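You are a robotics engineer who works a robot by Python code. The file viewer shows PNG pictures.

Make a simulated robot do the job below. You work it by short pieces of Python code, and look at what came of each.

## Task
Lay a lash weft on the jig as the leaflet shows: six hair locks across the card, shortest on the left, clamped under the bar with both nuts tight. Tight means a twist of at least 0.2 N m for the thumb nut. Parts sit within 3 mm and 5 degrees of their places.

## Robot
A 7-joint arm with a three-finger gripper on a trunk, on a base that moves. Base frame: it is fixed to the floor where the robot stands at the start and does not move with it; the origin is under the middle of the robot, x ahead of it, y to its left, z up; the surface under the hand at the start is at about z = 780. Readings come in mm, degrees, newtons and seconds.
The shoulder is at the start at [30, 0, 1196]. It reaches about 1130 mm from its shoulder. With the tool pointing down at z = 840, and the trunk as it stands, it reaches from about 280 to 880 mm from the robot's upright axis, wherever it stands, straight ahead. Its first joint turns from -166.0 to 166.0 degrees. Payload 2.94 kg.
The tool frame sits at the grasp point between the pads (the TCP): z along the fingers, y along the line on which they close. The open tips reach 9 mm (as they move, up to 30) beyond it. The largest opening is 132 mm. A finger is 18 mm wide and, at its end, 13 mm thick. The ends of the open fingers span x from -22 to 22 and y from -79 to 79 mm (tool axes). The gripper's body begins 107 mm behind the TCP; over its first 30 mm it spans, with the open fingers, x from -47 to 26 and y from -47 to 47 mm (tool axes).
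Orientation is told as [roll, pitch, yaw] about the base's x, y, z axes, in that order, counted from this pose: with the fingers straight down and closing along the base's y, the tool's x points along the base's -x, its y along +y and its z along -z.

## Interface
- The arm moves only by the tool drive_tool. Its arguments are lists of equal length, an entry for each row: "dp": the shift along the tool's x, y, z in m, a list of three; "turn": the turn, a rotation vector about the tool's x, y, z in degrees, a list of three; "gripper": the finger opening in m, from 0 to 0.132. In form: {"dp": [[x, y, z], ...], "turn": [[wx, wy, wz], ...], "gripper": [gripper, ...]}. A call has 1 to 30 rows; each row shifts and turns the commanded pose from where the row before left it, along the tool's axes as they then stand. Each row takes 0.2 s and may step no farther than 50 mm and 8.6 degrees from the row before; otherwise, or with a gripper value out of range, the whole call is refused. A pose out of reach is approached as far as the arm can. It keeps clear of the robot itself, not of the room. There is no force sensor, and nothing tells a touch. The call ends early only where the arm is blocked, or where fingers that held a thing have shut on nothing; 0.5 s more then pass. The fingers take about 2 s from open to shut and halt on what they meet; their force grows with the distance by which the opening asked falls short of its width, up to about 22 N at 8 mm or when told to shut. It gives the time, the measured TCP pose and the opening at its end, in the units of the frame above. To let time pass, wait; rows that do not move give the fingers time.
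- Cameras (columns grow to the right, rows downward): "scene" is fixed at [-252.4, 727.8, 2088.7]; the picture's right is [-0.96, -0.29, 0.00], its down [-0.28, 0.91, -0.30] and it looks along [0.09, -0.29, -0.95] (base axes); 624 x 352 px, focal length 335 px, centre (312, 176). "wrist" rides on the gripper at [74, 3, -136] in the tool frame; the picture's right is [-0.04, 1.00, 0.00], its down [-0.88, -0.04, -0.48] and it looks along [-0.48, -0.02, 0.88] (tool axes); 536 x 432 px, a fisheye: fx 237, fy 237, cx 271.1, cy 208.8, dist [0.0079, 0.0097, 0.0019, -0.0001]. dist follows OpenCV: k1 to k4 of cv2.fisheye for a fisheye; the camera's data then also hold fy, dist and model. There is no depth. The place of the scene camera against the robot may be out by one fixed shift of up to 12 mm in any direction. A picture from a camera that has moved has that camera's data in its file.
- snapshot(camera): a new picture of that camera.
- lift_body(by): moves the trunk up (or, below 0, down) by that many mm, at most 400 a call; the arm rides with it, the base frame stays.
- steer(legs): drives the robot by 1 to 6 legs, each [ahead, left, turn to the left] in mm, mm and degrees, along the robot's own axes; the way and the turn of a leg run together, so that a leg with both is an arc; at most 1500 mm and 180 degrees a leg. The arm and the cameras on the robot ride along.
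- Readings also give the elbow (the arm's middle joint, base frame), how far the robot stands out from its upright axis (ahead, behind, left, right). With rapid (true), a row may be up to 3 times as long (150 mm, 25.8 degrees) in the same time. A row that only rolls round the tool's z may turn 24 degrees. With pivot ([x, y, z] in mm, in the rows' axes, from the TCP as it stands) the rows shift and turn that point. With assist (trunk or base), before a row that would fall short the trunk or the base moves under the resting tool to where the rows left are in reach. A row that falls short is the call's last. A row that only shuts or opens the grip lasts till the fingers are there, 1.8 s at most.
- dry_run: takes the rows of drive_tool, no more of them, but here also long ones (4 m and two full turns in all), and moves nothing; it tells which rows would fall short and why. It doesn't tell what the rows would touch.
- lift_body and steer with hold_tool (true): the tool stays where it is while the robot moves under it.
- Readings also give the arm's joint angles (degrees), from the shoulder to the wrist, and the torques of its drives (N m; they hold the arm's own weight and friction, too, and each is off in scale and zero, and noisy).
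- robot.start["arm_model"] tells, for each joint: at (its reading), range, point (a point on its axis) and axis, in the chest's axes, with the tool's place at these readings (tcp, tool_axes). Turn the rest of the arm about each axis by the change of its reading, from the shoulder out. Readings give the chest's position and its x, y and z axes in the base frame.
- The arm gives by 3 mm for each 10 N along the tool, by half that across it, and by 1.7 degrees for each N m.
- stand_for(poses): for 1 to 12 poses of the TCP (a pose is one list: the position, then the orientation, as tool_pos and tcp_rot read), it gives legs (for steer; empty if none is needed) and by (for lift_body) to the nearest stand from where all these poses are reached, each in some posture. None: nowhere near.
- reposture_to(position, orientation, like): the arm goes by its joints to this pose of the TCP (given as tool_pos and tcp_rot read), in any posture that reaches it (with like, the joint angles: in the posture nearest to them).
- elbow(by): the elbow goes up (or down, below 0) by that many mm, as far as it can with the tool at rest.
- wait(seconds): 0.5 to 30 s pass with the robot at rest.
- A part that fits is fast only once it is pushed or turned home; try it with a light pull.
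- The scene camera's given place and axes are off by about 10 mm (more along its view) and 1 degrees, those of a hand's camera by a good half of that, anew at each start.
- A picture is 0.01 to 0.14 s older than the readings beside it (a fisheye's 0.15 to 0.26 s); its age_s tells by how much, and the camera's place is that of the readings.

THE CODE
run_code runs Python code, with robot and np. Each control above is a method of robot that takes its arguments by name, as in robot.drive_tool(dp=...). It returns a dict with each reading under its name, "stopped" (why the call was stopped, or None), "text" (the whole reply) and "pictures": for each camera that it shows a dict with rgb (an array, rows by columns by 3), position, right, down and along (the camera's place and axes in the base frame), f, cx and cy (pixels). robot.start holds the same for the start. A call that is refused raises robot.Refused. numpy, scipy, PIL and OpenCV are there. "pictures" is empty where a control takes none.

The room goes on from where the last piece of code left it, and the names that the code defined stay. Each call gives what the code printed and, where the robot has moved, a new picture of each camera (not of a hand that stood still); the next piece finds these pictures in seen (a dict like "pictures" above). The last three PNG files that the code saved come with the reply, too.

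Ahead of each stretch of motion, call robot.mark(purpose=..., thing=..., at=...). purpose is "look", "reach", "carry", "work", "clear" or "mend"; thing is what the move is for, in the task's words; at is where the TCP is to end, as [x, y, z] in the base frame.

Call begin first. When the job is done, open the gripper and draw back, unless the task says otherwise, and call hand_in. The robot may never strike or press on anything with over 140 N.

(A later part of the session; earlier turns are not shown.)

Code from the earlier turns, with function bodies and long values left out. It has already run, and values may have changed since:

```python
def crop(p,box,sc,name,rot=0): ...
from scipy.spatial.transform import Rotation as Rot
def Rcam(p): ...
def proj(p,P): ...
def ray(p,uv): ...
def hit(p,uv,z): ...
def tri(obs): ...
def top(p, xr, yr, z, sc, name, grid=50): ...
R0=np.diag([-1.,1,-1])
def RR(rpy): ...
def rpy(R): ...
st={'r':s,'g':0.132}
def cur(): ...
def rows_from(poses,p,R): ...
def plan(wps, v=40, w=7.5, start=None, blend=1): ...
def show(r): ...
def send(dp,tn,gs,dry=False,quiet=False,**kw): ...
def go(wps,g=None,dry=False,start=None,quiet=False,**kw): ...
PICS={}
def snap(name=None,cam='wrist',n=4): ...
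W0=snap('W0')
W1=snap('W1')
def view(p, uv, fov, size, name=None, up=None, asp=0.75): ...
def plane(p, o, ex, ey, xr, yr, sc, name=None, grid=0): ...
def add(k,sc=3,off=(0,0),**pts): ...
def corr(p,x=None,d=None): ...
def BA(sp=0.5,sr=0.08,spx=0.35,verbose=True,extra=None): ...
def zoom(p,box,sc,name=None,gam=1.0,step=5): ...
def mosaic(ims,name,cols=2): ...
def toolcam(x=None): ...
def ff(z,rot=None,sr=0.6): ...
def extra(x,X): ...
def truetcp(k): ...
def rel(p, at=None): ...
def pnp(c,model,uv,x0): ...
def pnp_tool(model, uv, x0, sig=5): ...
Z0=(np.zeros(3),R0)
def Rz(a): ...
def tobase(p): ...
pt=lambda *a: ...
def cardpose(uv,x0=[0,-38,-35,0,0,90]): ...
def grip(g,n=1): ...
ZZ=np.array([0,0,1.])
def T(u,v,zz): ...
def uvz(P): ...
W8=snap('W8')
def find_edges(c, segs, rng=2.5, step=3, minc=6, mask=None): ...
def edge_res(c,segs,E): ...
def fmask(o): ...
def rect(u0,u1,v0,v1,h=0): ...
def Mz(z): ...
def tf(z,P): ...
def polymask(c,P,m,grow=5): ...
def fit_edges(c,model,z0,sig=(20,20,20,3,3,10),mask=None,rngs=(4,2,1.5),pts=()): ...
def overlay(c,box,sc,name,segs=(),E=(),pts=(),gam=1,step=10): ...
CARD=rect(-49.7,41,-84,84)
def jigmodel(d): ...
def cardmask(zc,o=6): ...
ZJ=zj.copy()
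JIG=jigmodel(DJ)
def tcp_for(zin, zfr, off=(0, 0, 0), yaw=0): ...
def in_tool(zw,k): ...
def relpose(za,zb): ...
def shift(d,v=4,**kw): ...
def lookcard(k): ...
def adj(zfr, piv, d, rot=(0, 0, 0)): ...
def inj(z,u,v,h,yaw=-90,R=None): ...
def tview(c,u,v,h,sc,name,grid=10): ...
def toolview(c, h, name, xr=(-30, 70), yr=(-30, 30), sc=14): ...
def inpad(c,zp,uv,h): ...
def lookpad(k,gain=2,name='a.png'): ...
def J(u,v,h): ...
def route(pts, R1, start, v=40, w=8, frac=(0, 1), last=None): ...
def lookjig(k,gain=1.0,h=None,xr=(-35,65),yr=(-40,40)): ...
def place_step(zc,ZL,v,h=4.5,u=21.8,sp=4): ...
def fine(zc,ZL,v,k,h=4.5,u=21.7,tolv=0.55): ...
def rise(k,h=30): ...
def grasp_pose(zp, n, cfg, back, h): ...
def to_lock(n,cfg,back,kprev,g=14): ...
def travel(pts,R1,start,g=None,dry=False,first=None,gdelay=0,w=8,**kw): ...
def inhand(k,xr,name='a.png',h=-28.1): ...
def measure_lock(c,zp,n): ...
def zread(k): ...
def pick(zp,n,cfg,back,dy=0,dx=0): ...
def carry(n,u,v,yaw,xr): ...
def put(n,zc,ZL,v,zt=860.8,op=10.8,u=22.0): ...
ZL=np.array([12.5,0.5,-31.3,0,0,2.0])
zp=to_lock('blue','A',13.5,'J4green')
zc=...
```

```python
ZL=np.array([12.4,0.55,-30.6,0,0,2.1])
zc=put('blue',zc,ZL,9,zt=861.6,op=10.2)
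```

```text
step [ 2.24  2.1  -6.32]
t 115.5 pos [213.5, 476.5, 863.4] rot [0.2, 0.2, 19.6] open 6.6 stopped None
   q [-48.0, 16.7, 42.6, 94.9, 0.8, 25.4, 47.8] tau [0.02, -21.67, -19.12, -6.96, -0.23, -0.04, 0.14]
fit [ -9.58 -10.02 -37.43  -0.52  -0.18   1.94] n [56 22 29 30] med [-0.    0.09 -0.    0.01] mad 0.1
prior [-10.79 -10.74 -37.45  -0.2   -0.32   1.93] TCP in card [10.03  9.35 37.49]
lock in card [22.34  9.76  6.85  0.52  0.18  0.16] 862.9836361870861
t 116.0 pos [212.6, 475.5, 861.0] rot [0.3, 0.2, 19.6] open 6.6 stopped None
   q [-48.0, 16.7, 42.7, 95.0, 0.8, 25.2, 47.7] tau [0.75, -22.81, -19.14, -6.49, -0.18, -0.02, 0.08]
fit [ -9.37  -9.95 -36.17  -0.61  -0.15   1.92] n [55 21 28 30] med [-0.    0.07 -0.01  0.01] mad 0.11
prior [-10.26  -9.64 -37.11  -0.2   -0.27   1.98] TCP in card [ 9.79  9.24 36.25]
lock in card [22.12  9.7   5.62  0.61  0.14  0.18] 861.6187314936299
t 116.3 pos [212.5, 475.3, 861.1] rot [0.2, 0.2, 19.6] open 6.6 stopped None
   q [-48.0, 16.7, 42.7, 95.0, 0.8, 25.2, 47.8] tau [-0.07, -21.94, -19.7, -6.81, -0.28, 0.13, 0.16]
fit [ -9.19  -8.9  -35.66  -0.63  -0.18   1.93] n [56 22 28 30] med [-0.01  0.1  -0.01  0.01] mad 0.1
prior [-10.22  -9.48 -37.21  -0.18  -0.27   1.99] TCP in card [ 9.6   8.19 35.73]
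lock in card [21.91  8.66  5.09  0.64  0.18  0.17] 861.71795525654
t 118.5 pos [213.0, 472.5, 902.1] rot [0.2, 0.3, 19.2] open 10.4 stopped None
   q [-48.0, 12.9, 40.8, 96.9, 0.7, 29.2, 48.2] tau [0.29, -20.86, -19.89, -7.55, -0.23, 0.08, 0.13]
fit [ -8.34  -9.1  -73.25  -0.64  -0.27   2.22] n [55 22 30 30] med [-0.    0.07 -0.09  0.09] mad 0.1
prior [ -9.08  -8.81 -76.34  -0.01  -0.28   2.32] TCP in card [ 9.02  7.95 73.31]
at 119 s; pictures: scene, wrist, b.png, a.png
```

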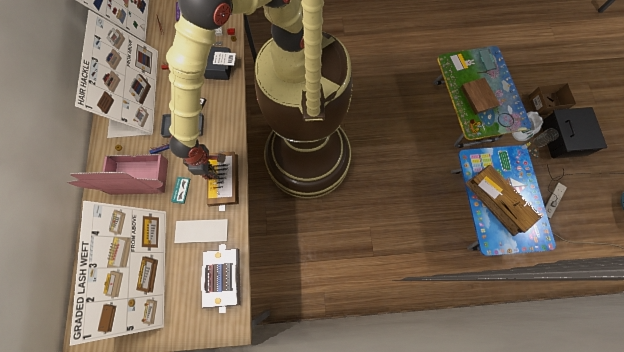

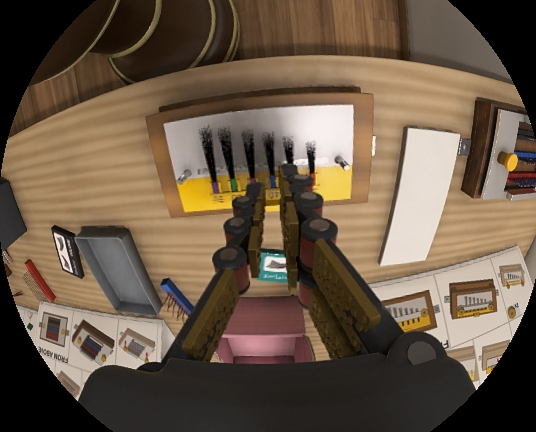

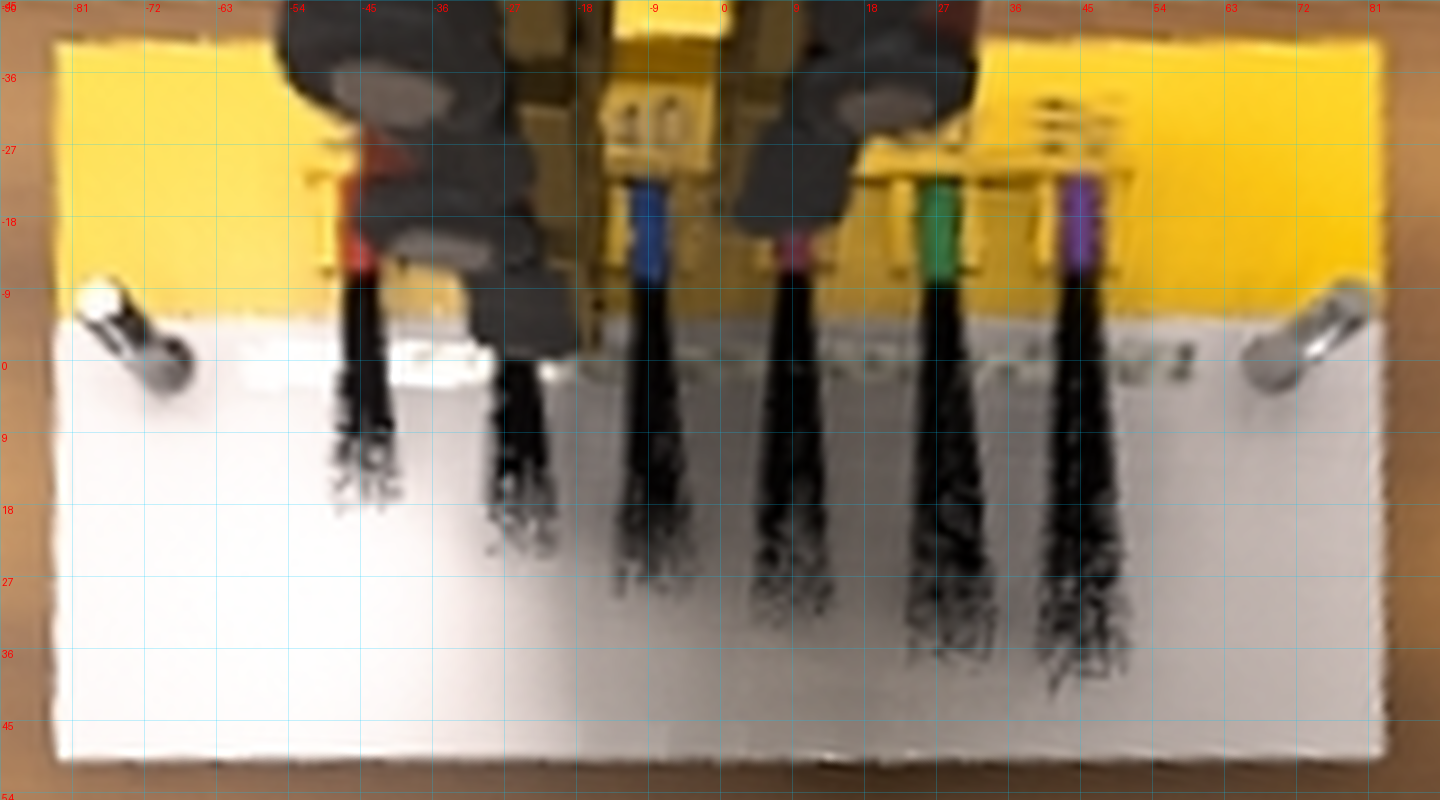

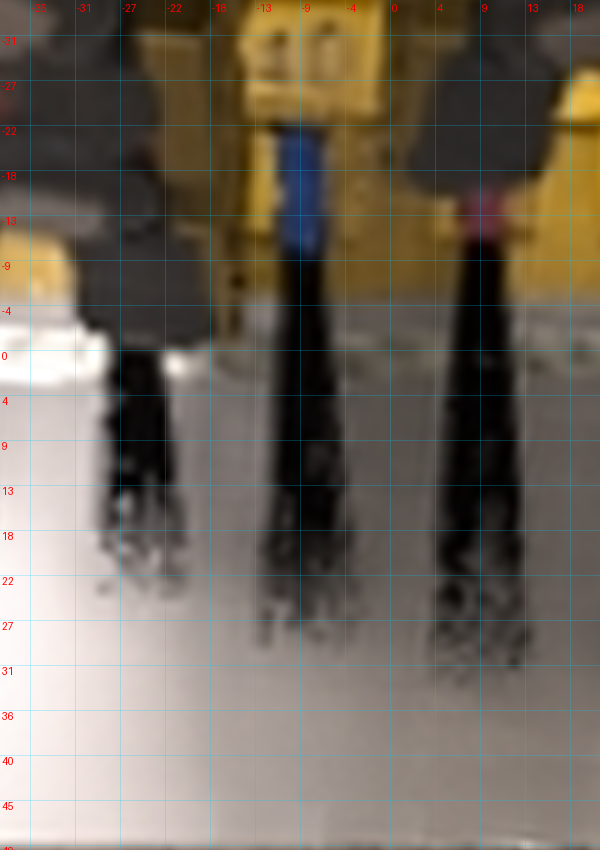

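```python
c0=corr('W0')
tview(c0,(270,640),(-450,-60),788,3.2,'a.png',20)
print('printer top corner',uvz(tri([(c0,(648/3,361/3)),(corr('W1'),(68/3,582/3))])[0]),tri([(c0,(648/3,361/3)),(corr('W1'),(68/3,582/3))])[1])
print('printer foot',uvz(hit(c0,(668/3,354/3),778)),uvz(hit(c0,(620/3,203/3),778)))
for h in (850,860,870): print(h,uvz(hit(c0,(473/3,432/3),h)),uvz(hit(c0,(417/3,270/3),h)),uvz(hit(c0,(648/3,361/3),h)))
S=snap('S30','scene'); zoom(S,(195,140,250,215),14,'b.png',step=10)
print('nut1',[uvz(hit(corr(k),uv,790)) for k,uv in(('W8',(516,155)),('W1',(207.2,311.5)),('W3',(477.8,255.8)))])
mosaic([zoom(W8,(500,140,530,170),20),zoom(W1,(192,296,222,326),20),zoom(W0,(103,98,133,128),20,gam=.7),zoom(PICS['J4purple'],(213,338,243,368),20)],'c.png')
```

```text
printer top corner [ 436.1  -124.98  856.48] [array([0.4, 0.5]), array([-0.3, -0.5])]
printer foot [ 437.97 -131.41  778.  ] [ 331.32 -113.78  778.  ]
850 [ 419.03 -247.08  850.  ] [ 312.74 -227.43  850.  ] [ 435.07 -126.94  850.  ]
860 [ 419.31 -241.48  860.  ] [ 315.65 -222.32  860.  ] [ 434.95 -124.31  860.  ]
870 [ 419.59 -235.88  870.  ] [ 318.56 -217.21  870.  ] [ 434.83 -121.69  870.  ]
nut1 [array([785.32, 179.  , 790.  ]), array([783.93, 178.73, 790.  ]), array([787.82, 180.2 , 790.  ])]
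at 119 s; pictures: a.png, b.png, c.png
```

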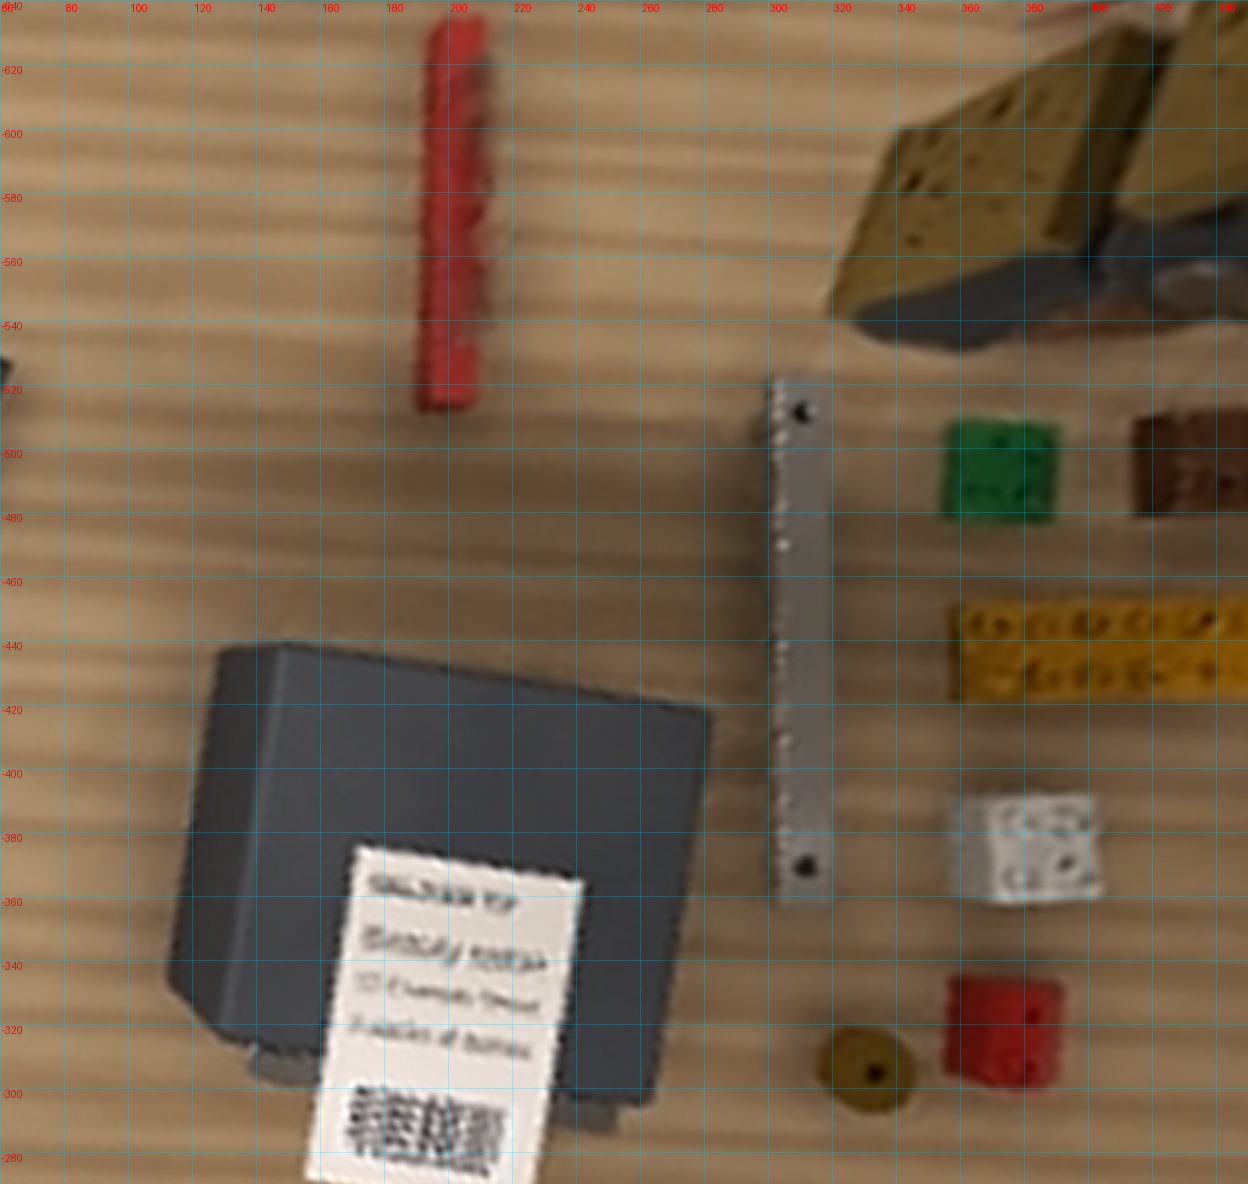

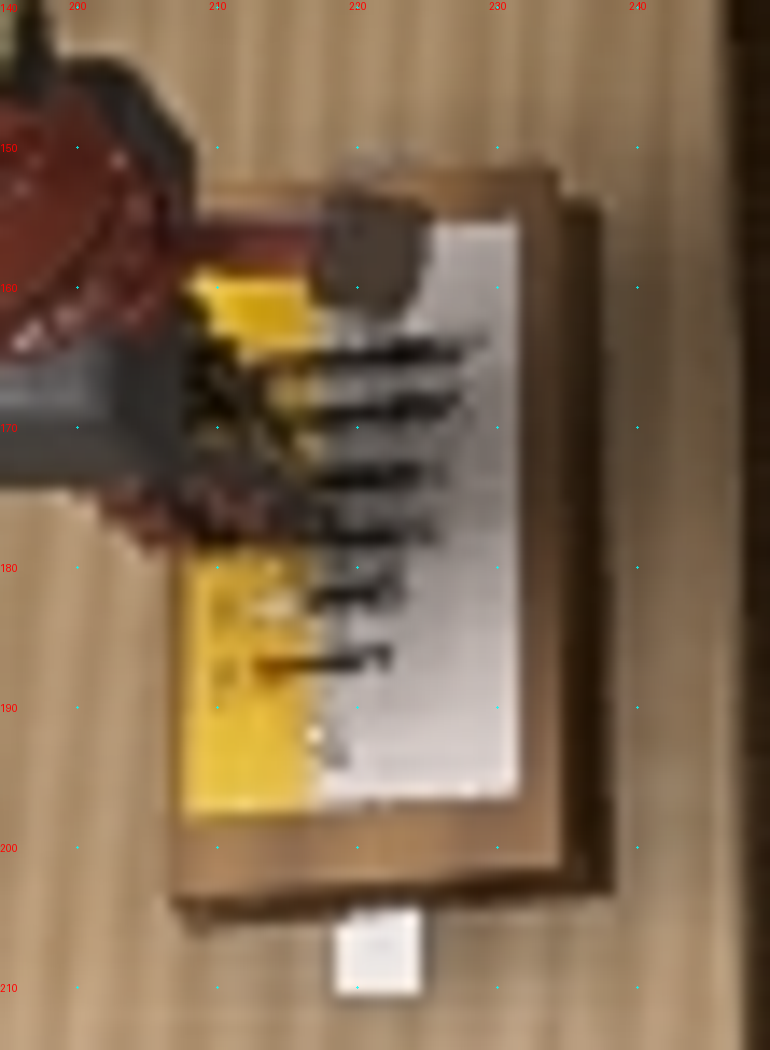

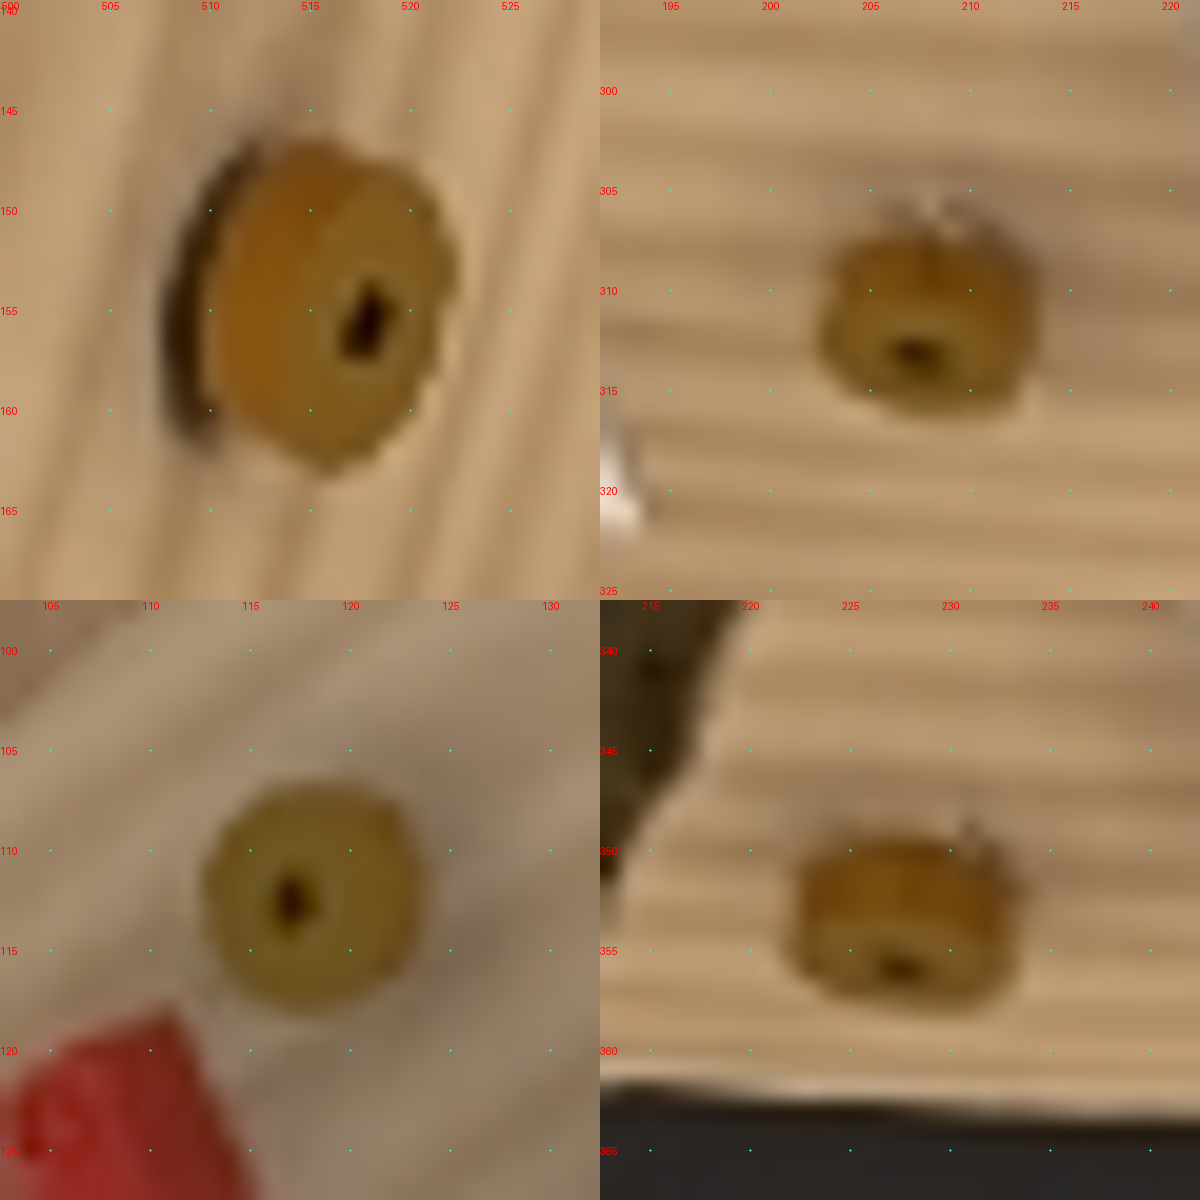

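```python
robot.mark(purpose='reach',thing='bar',at=T(441,-310,813).round(1).tolist())
r=travel([T(410,250,915),T(475,-100,915),T(455,-280,900),T(441,-310,872),T(441,-310,845)],[0,0,22.2],truetcp('J4blue'),g=30,v=47,last=16)
W=snap('B1'); crop(W,(0,0,536,432),3,'a.png')
toolview(rel(W,Z0),-56,'b.png',(-100,160),(-70,70),5)
```

```text
t 123.5 pos [524.9, -125.2, 842.6] rot [0.4, 0.0, 22.5] open 30.0 stopped None
   q [35.6, 20.7, 42.4, 91.4, 0.7, 25.5, -38.6] tau [-0.56, -23.25, -20.07, -6.99, -0.1, 0.1, 0.18]
at 123 s; pictures: scene, wrist, a.png, b.png
```

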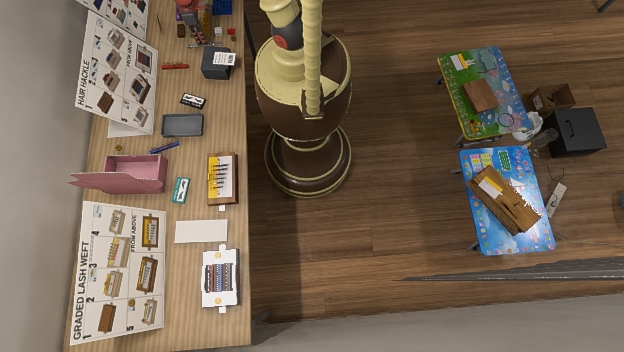

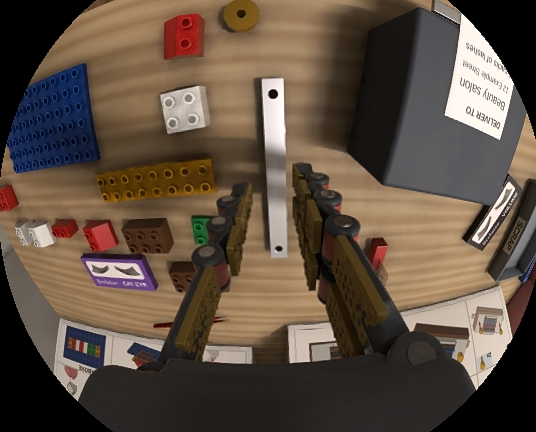

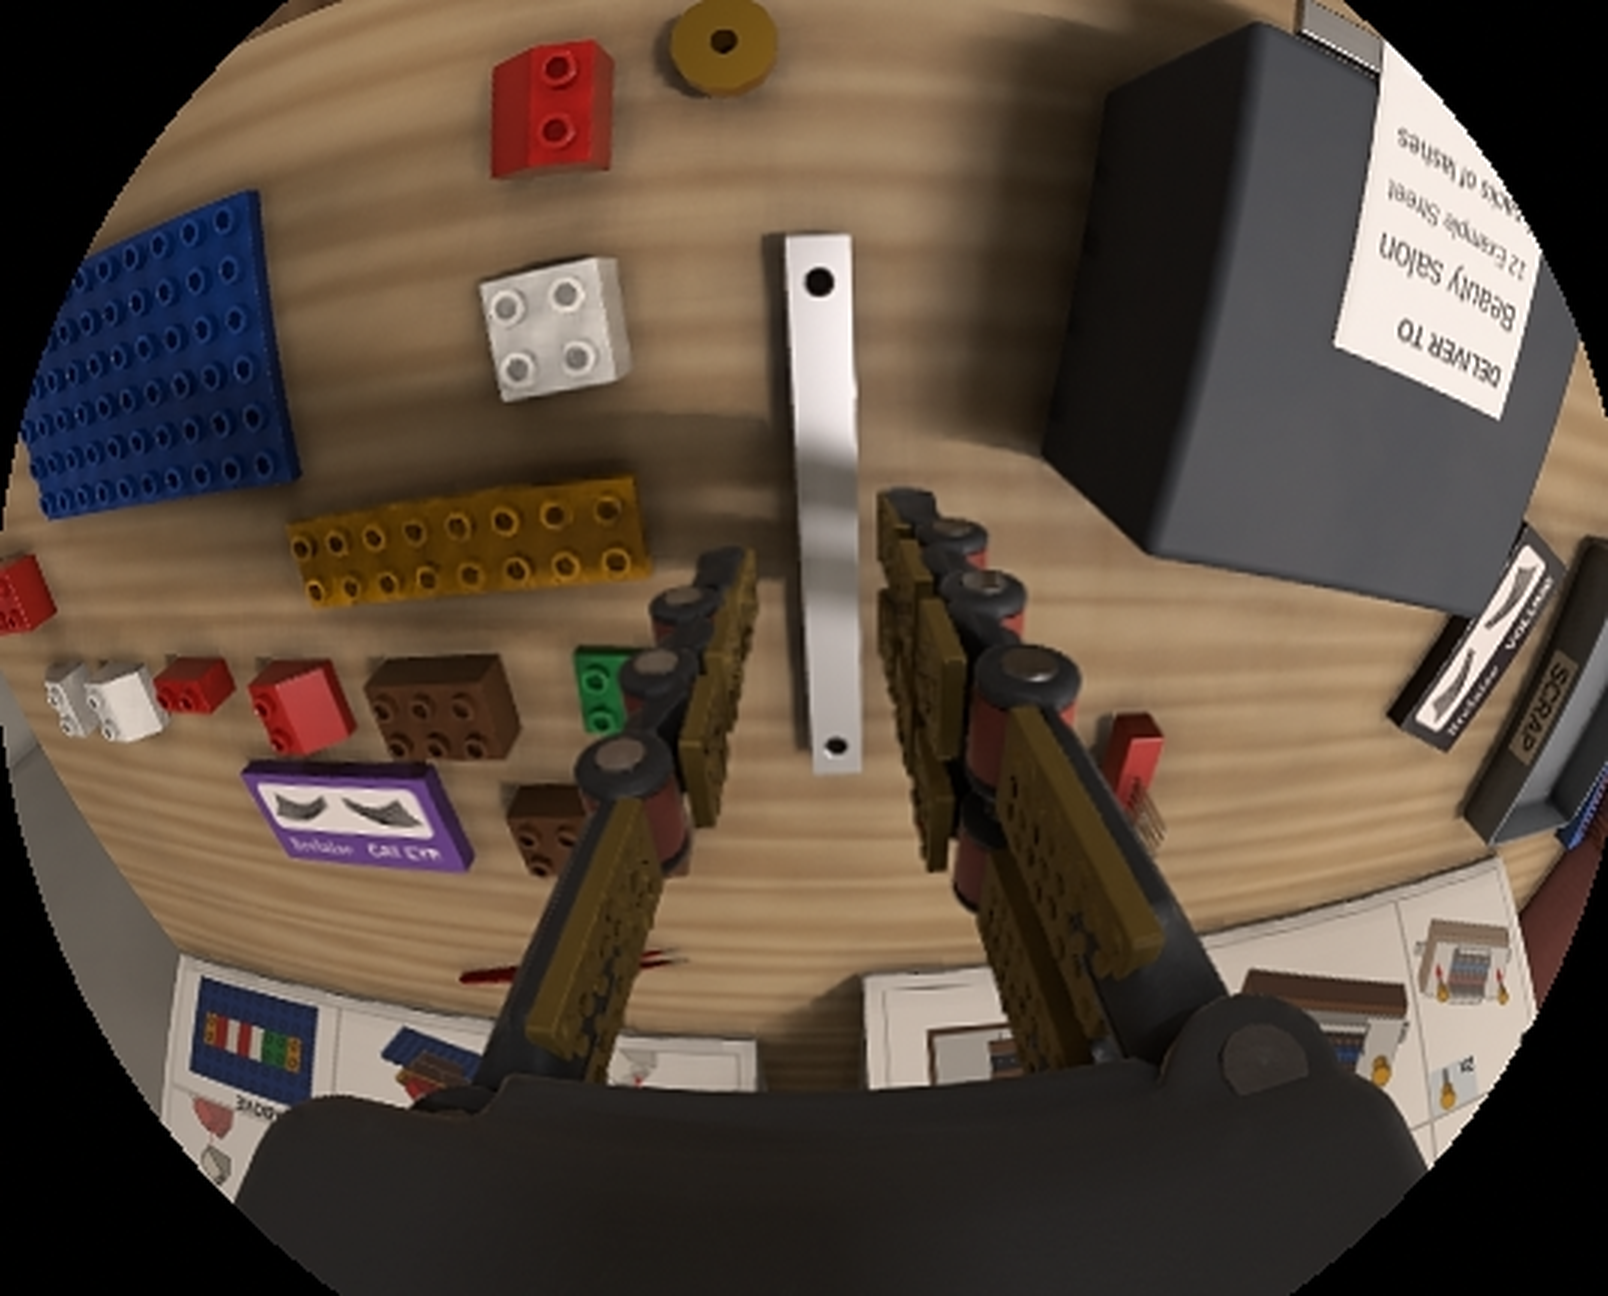

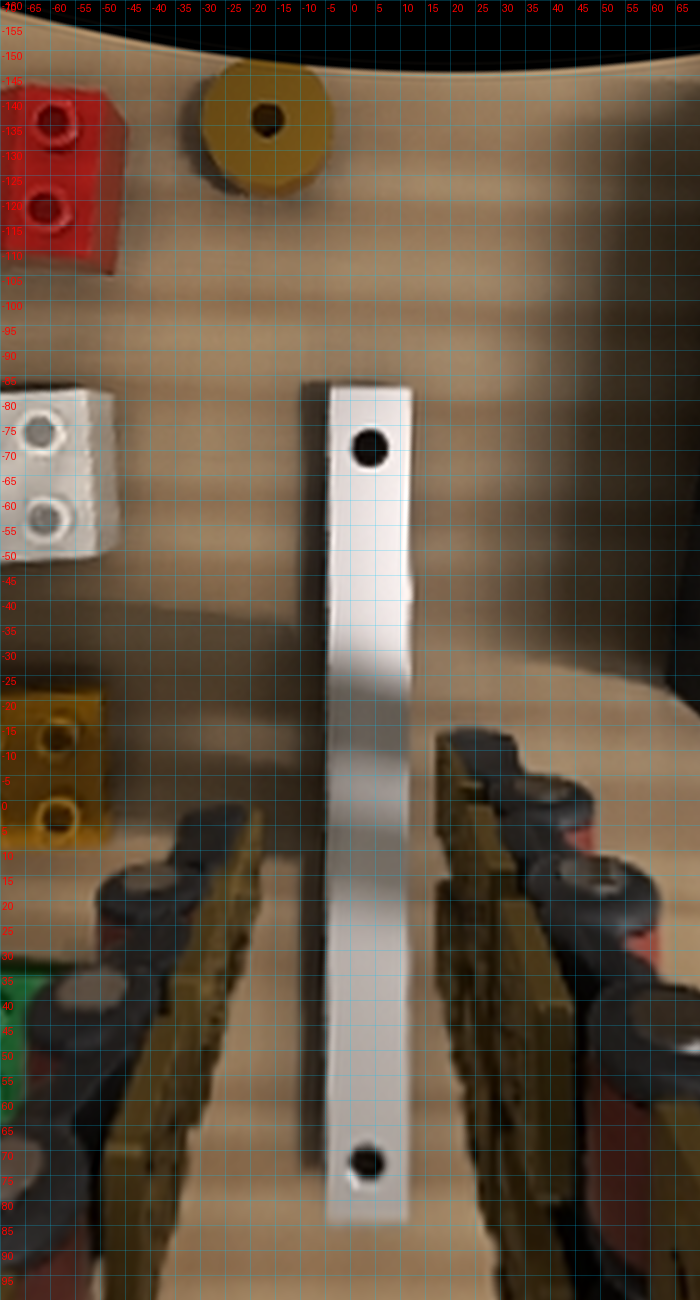

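```python
BAR=rect(-8,8,-82,82)
def dark_center(c,uv,rad=7):
    g=c['rgb'].astype(float).mean(2); u=np.array(uv,float)
    for i in range(3):
        x0,y0=int(round(u[0])),int(round(u[1])); Y,X=np.mgrid[y0-rad:y0+rad+1,x0-rad:x0+rad+1]; p=g[Y,X]; m=np.hypot(X-u[0],Y-u[1])<=rad
        hi=np.percentile(p[m],75);lo=p[m].min(); w=np.clip((hi-p)/(hi-lo)-0.25,0,0.5)*m; u=np.array([(w*X).sum(),(w*Y).sum()])/w.sum()
    return u
def fitbar(k,z0,sig=(5,5,5,.05,.05,3)):
    c=rel(PICS[k],Z0); z0=np.array(z0,float)
    pts=[((0,70,0),dark_center(c,proj(c,tf(z0,(0,70,0))),8)),((0,-70,0),dark_center(c,proj(c,tf(z0,(0,-70,0))),5))]
    z,E=fit_edges(c,BAR,z0,sig=sig,mask=fmask(c['opening']),rngs=(2.5,1.5),pts=pts[:1]); print('holes',[proj(c,tf(z,P))-u for P,u in pts]); return z,E
zb,E=fitbar('B1',[-0.5,3.7,-52.4,0,0.4,89.8])
P=zb[:3]+[0,0,24.9];Q=Rz(zb[5]-90)@Rot.from_euler('x',-0.3,degrees=True).as_matrix()@R0
poses=plan([(P+[0,0,10],Q,11),(P,Q,5)],start=Z0); poses.append(poses[-1]);dp,tn=rows_from(poses,*Z0);dp[-1]=[0,0,0];tn[-1]=[0,0,0]
r=send(dp,tn,[st['g']]*(len(dp)-1)+[0])
W=snap('B2'); ZB,E=fitbar('B2',[0,0,-24.9,0,0,90]); overlay(rel(W,Z0),(220,60,330,300),5,'a.png',tf(ZB,BAR),E,tf(ZB,[(0,70,0),(0,-70,0)]))
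print('nut2',uvz(hit(corr('B1'),(240.5,13.2),792)))
```

```text
fit [ -0.4    3.58 -52.68  -0.     0.4   89.77] n [54 54  5  5] med [-0.    0.01  0.03  0.1 ] mad 0.11
holes [array([-0.05,  0.07]), array([-0.16, -0.19])]
t 125.7 pos [523.0, -122.3, 815.5] rot [-0.1, 0.0, 22.0] open 16.1 stopped None
   q [35.1, 23.2, 43.7, 90.3, 0.2, 22.6, -37.3] tau [0.3, -24.22, -19.23, -6.06, -0.11, 0.01, 0.05]
fit [ -0.3    0.09 -24.77  -0.01   0.    90.01] n [36 19  5  5] med [-0.01 -0.    0.1   0.18] mad 0.1
holes [array([-0.12,  0.2 ]), array([-0.11,  0.02])]
nut2 [ 307.99 -327.79  792.  ]
at 126 s; pictures: scene, wrist, a.png
```

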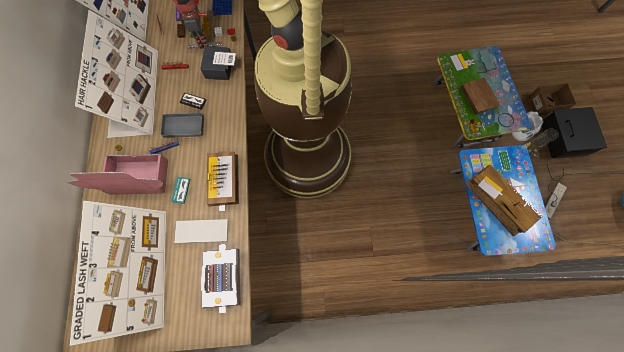

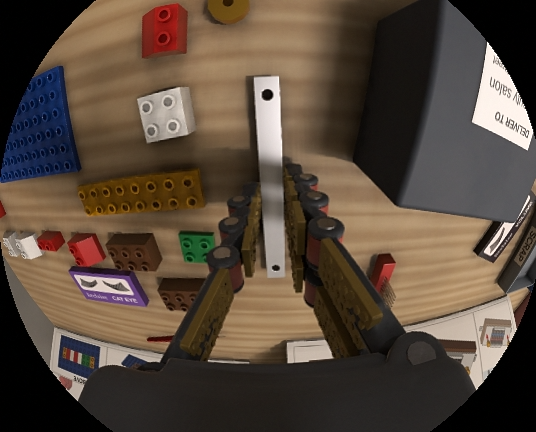

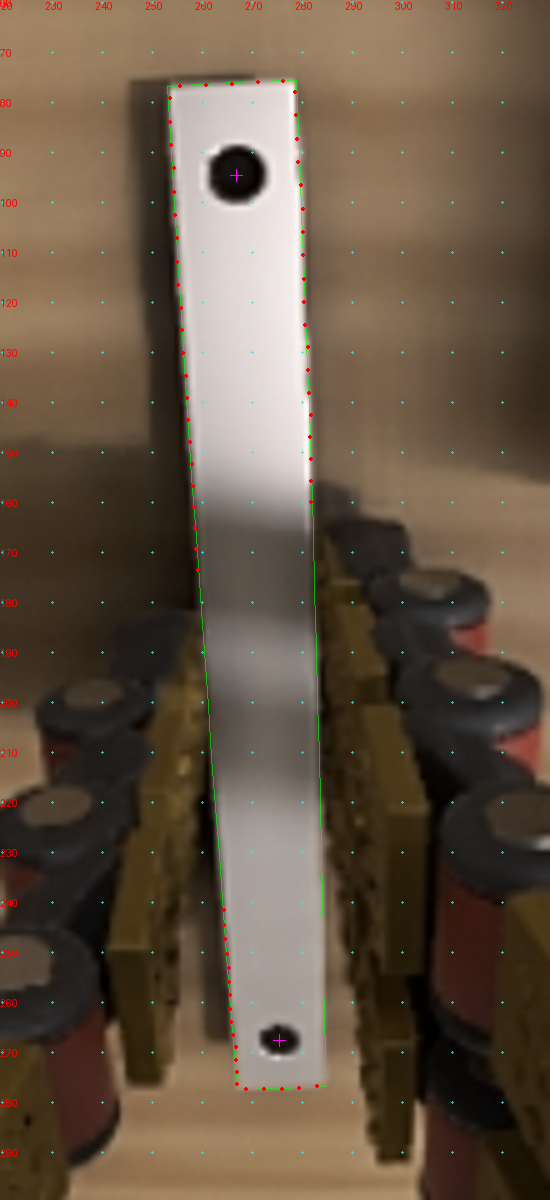

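```python
t,R=truetcp('B2')
robot.mark(purpose='carry',thing='bar',at=J(0,0,43).round(1).tolist())
r=travel([t+ZZ*40,T(452,-290,910),T(472,-110,925),T(410,180,920),J(3,-20,86),J(0,0,82),J(0,0,72)],[0,0,-68.45],(t,R),v=45,frac=(0.14,0.85),first=18,last=9)
W=snap('B3'); ZB,E=fitbar('B3',ZB)
def barmask(zb,o=16): return polymask(rel(W0,Z0),tf(zb,[(-8,82,0),(8,82,0),(8,-82,0),(-8,-82,0)]),fmask(o))
def lookbar(k):
    W=snap(k);c=rel(W,Z0); zb,Eb=fitbar(k,ZB,sig=(1,1,1,.2,.2,1))
    z0=in_tool(ZJ,k); M=np.array(JIG+rect(-49.7,41,-84,84,3.3)+[((6.4,-80,3.3),(6.4,80,3.3))])
    M=np.array(JIG+rect(-49.7,41,-84,84,3.3))
    z,E=fit_edges(c,M,z0,sig=(3,3,.5,.1,.1,1),mask=barmask(zb,W['opening'])); print('prior',z0,'\nbar in jig',relpose(zb,z),'z',zread(k))
    overlay(c,(165,30,375,305),5,'a.png',tf(z,M),E,tf(z,[(0,70,29),(0,-70,29)]))
    mosaic([overlay(c,(252,80,282,110),22,None,pts=[tf(z,(0,70,29))],step=5,gam=.5),overlay(c,(260,252,290,282),22,None,pts=[tf(z,(0,-70,29))],step=5,gam=.5)],'b.png')
    plane(c,tf(z,(0,0,5.5)),-Mz(z)[:,1],-Mz(z)[:,0],(-90,90),(-45,55),8,'c.png',9)
    return zb,z
zb,z=lookbar('B3')
```

```text
t 131.0 pos [208.2, 461.6, 892.0] rot [0.3, -0.2, -68.5] open 16.1 stopped None
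   q [-48.3, 12.2, 42.3, 98.3, -0.5, 27.0, 137.3] tau [0.62, -21.69, -19.78, -7.09, -0.18, -0.01, 0.11]
fit [ -0.07  -0.   -24.64  -0.     0.    89.99] n [36 19  5  5] med [-0.05  0.08 -0.03 -0.18] mad 0.19
holes [array([-0.41, -0.13]), array([-0.1 ,  0.36])]
fit [ -0.05  -0.   -24.66   0.03  -0.    89.99] n [36 19  5  5] med [ 0.    0.   -0.02 -0.2 ] mad 0.19
holes [array([-0.42, -0.09]), array([-0.09,  0.34])]
fit [ -0.7   -0.82 -70.04   1.05  -1.89  89.93] n [48 37  1 36 36 24  0 21] med [ 0.1  -0.1  -0.12 -0.29 -0.1   0.19  0.2 ] mad 0.2
prior [ -1.69  -1.16 -69.79   0.04   0.18  90.  ] 
bar in jig [ 2.31  0.18 45.33 -1.02  1.89  0.03] z 891.8712122287811
at 131 s; pictures: scene, wrist, a.png, b.png, c.png
```

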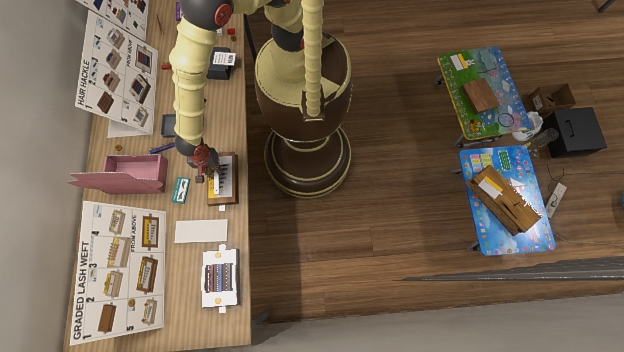

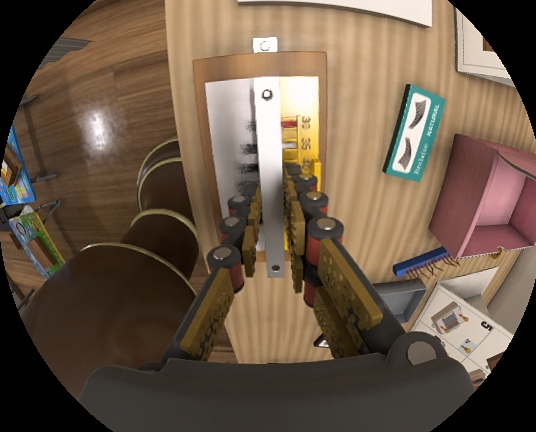

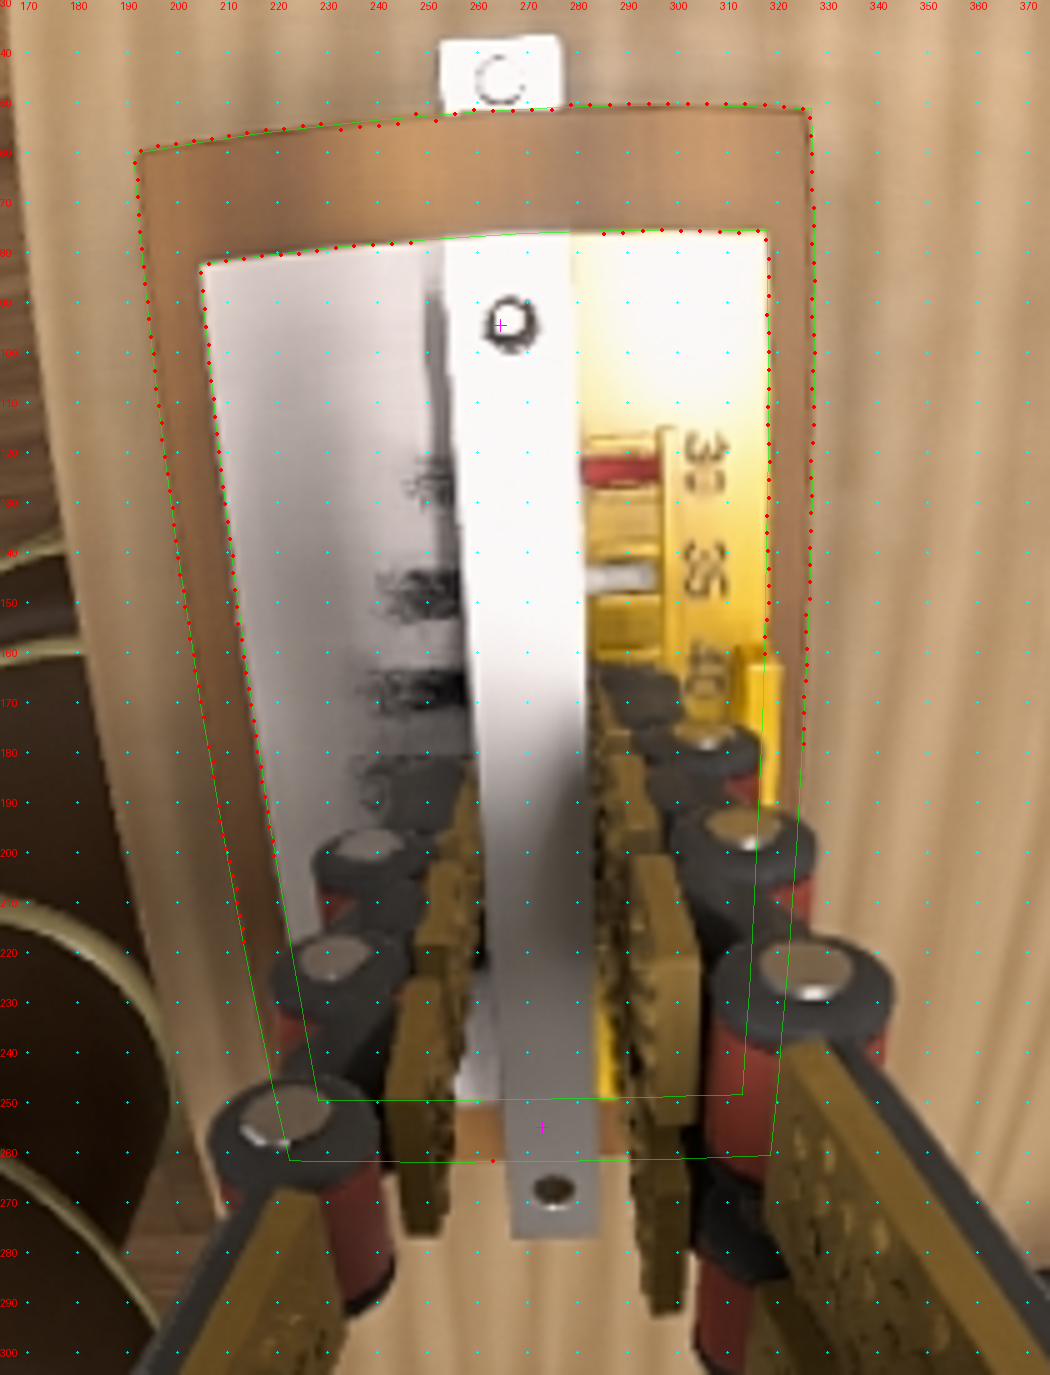

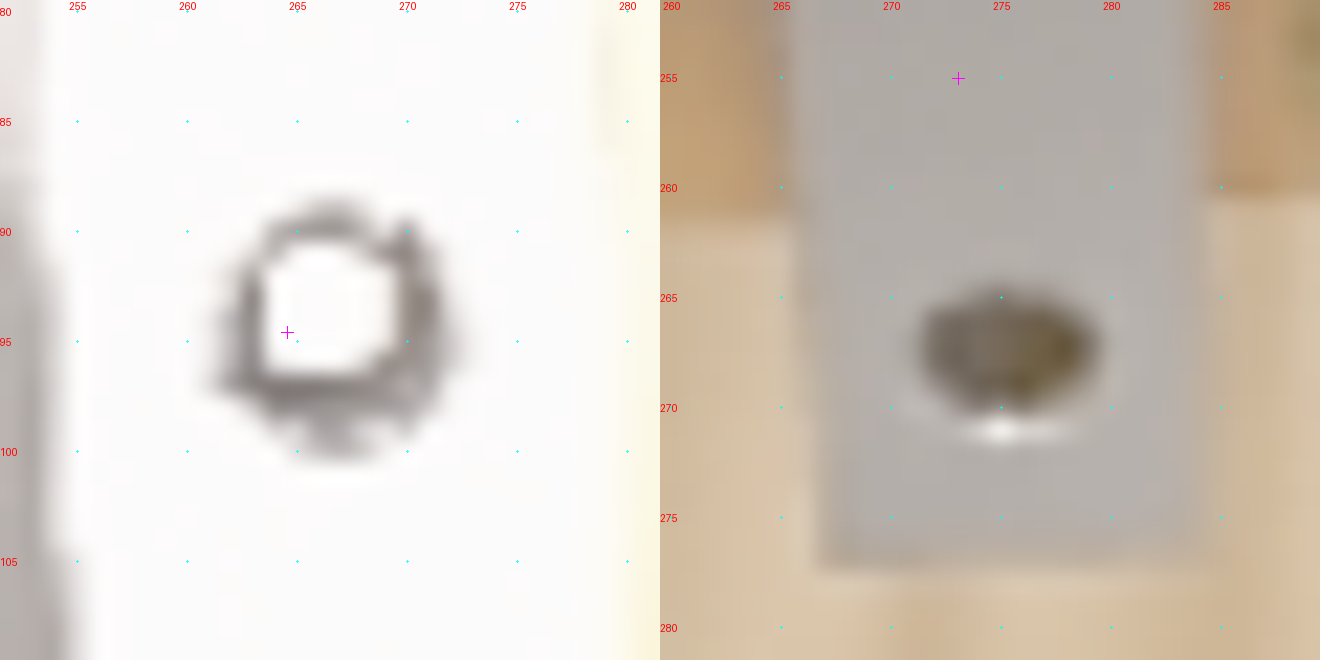

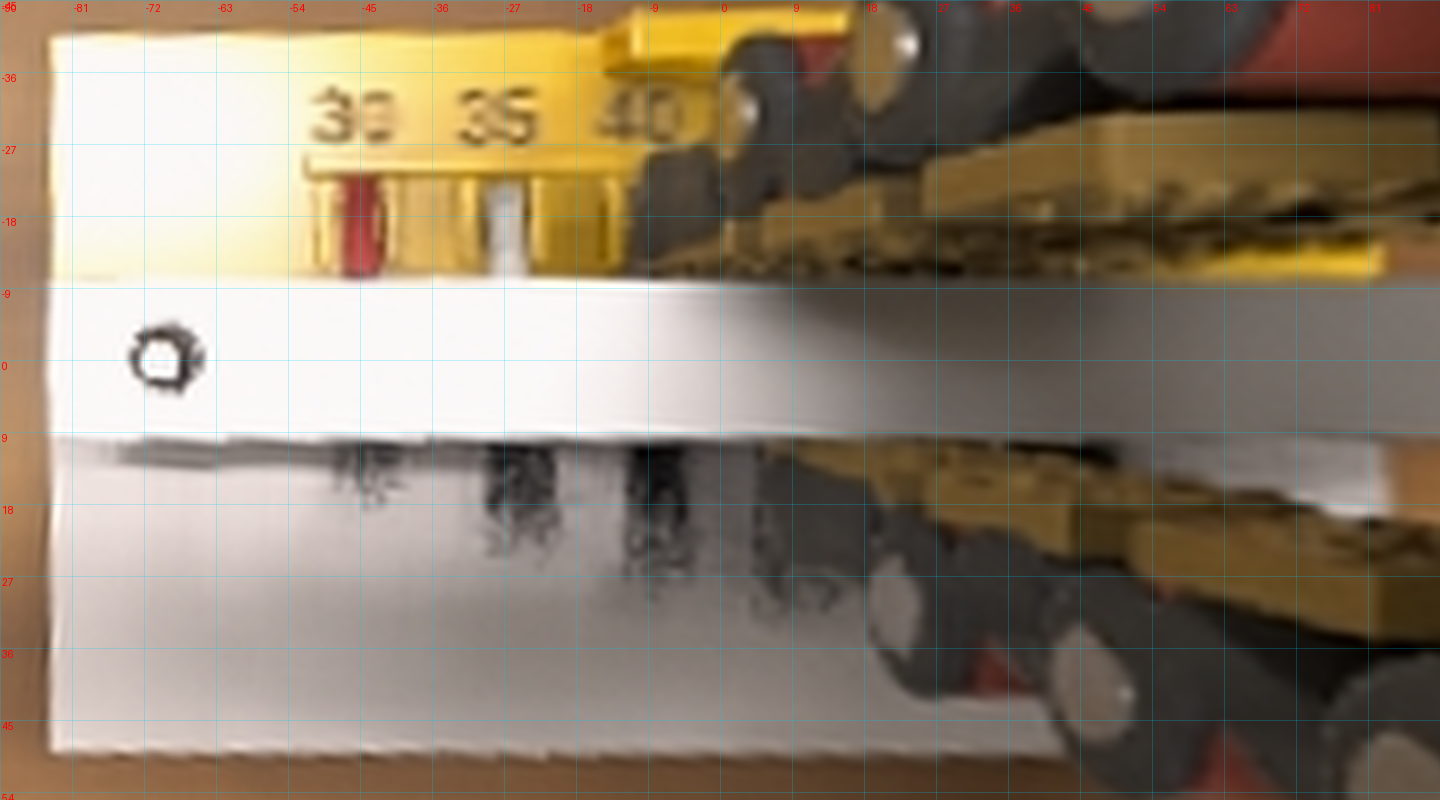

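```python
c=rel(PICS['B3'],Z0); z0=in_tool(ZJ,'B3')
z,E=fit_edges(c,JIG,z0,sig=(3,3,.5,.01,.01,1),mask=barmask(zb))
zc,E=fit_edges(c,CARD,z0+[0,0,3.3,0,0,0],sig=(3,3,.5,.01,.01,1),mask=barmask(zb))
print('stud',hit(c,(266.3,93.5),-41),'hole',hit(c,(266.9,94.6),-24.7),tf(zb,(0,70,0)),'model stud',tf(z,(0,70,29)))
def lock_angles(c,zc,us=(-16,-11),ss=(13,21),which=range(6)):
    im=np.array(plane(c,tf(zc,(0,0,2.3)),Mz(zc)[:,1],Mz(zc)[:,0],(-60,60),(-45,30),8)).astype(float); vs=np.arange(-60,60,1/8);uu=np.arange(-45,30,1/8)
    for i in which:
        v=45-18*i; m=np.abs(vs-v)<8; g=im[(uu>us[0])&(uu<us[1])].mean((0,2))[m]; bg=np.linspace(g[:6].mean(),g[-6:].mean(),len(g)); w=np.clip(1-g/bg-0.1,0,0.35); vh=(w*vs[m]).sum()/w.sum()
        m=np.abs(vs-v)<4.5; p=im[(uu>ss[0])&(uu<ss[1])].mean(0)[m]; ch=p/p.sum(1,keepdims=True); w=np.linalg.norm(ch-(ch[0]+ch[-1])/2,axis=1); w=np.clip(w/w.max()-0.3,0,0.4); vsl=(w*vs[m]).sum()/w.sum()
        print(v,'sleeve %.1f hair %.1f angle %.1f'%(vsl,vh,np.degrees(np.arctan((vsl-vh)/(np.mean(ss)-np.mean(us))))))
lock_angles(c,zc,us=(-19,-14),which=[1])
plane(c,tf(zc,(0,0,2.3)),-Mz(zc)[:,1],-Mz(zc)[:,0],(-60,0),(-35,35),14,'c.png',4.5)
for k,w in(('J4green',[0,1,4]),('J4blue',[2,4,5])):
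    c2=rel(PICS[k],Z0); z2,_=fit_edges(c2,CARD,in_tool(np.r_[J(0,0,3.2),ZJ[3:]],k),sig=(3,3,2,.25,.25,1),mask=fmask(10)); lock_angles(c2,z2,which=w)
```

```text
fit [ -1.27  -0.13 -70.2    0.04   0.18  90.16] n [48 38  0 33] med [-0.   -0.   -0.07] mad 0.19
fit [ -0.42  -0.43 -66.05   0.04   0.18  90.04] n [36 24  0 22] med [-0.01  0.1  -0.02] mad 0.1
stud [-70.87  -0.55 -41.  ] hole [-70.28   0.14 -24.7 ] [-70.05   0.   -24.62] model stud [-71.25  -0.24 -41.15]
27 sleeve 26.9 hair 25.4 angle 2.6
fit [-10.02  26.46 -75.82  -0.24   0.03   1.81] n [56 22 30 29] med [ 0.01  0.   -0.   -0.01] mad 0.1
45 sleeve 45.4 hair 44.2 angle 2.2
27 sleeve 27.1 hair 25.5 angle 3.0
-27 sleeve -27.1 hair -28.4 angle 2.4
fit [ -8.34  -9.1  -73.25  -0.65  -0.29   2.23] n [56 23 30 30] med [-0.    0.09 -0.09  0.09] mad 0.1
9 sleeve 8.8 hair 8.2 angle 1.1
-27 sleeve -27.4 hair -28.3 angle 1.7
-45 sleeve -45.0 hair -45.1 angle 0.2
at 131 s; pictures: c.png
```

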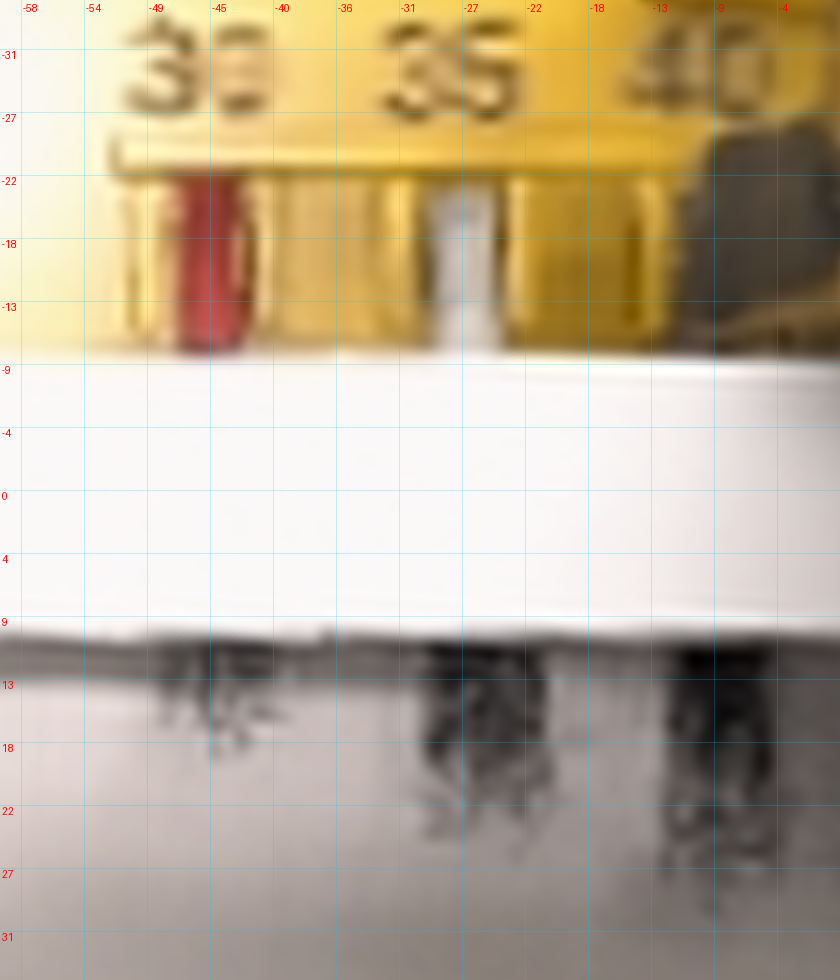

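```python
Q=Rz(0.08)@R0
r=go([((-0.65,-0.45,-1.5),Q,1.5),((-0.65,-0.5,-16),Q)],start=Z0,v=3.5)
def lookbar(k):
    W=snap(k);c=rel(W,Z0); zb,Eb=fitbar(k,ZB,sig=(1,1,1,.2,.2,1))
    z0=in_tool(ZJ,k); M=np.array(JIG)
    z,E=fit_edges(c,M,z0,sig=(3,3,.5,.01,.01,1),mask=barmask(zb,W['opening'])); print('prior',z0,'\nbar in jig',relpose(zb,z),'z',zread(k))
    overlay(c,(165,30,375,305),5,'a.png',tf(z,M),E,tf(z,[(0,70,29),(0,-70,29)]))
    mosaic([overlay(c,(252,80,282,110),22,None,pts=[tf(z,(0,70,29))],step=5,gam=.8),overlay(c,(260,256,290,286),22,None,pts=[tf(z,(0,-70,29))],step=5,gam=.8)],'b.png')
    return zb,z
zb,z=lookbar('B4')
```

```text
t 132.7 pos [208.5, 462.9, 884.3] rot [0.3, -0.2, -68.5] open 16.1 stopped None
   q [-48.3, 13.5, 42.5, 97.3, -0.5, 26.6, 137.4] tau [0.03, -14.74, -14.08, -5.87, -0.17, -1.15, 0.07]
fit [ -0.89   0.17 -21.7   -0.11   0.01  89.93] n [37 18  5  5] med [ 0.09 -0.14  0.22 -0.01] mad 0.22
holes [array([-0.77, -2.82]), array([-0.12, -0.13])]
fit [ -2.31  -0.48 -63.21   0.33   0.11  90.08] n [42 38  1 34] med [-0.    0.   -0.58  0.01] mad 0.11
prior [ -1.43  -2.82 -62.16   0.33   0.11  90.05] 
bar in jig [ 0.57 -1.18 41.52 -0.44 -0.1  -0.15] z 884.21128310456
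at 133 s; pictures: scene, wrist, a.png, b.png
```

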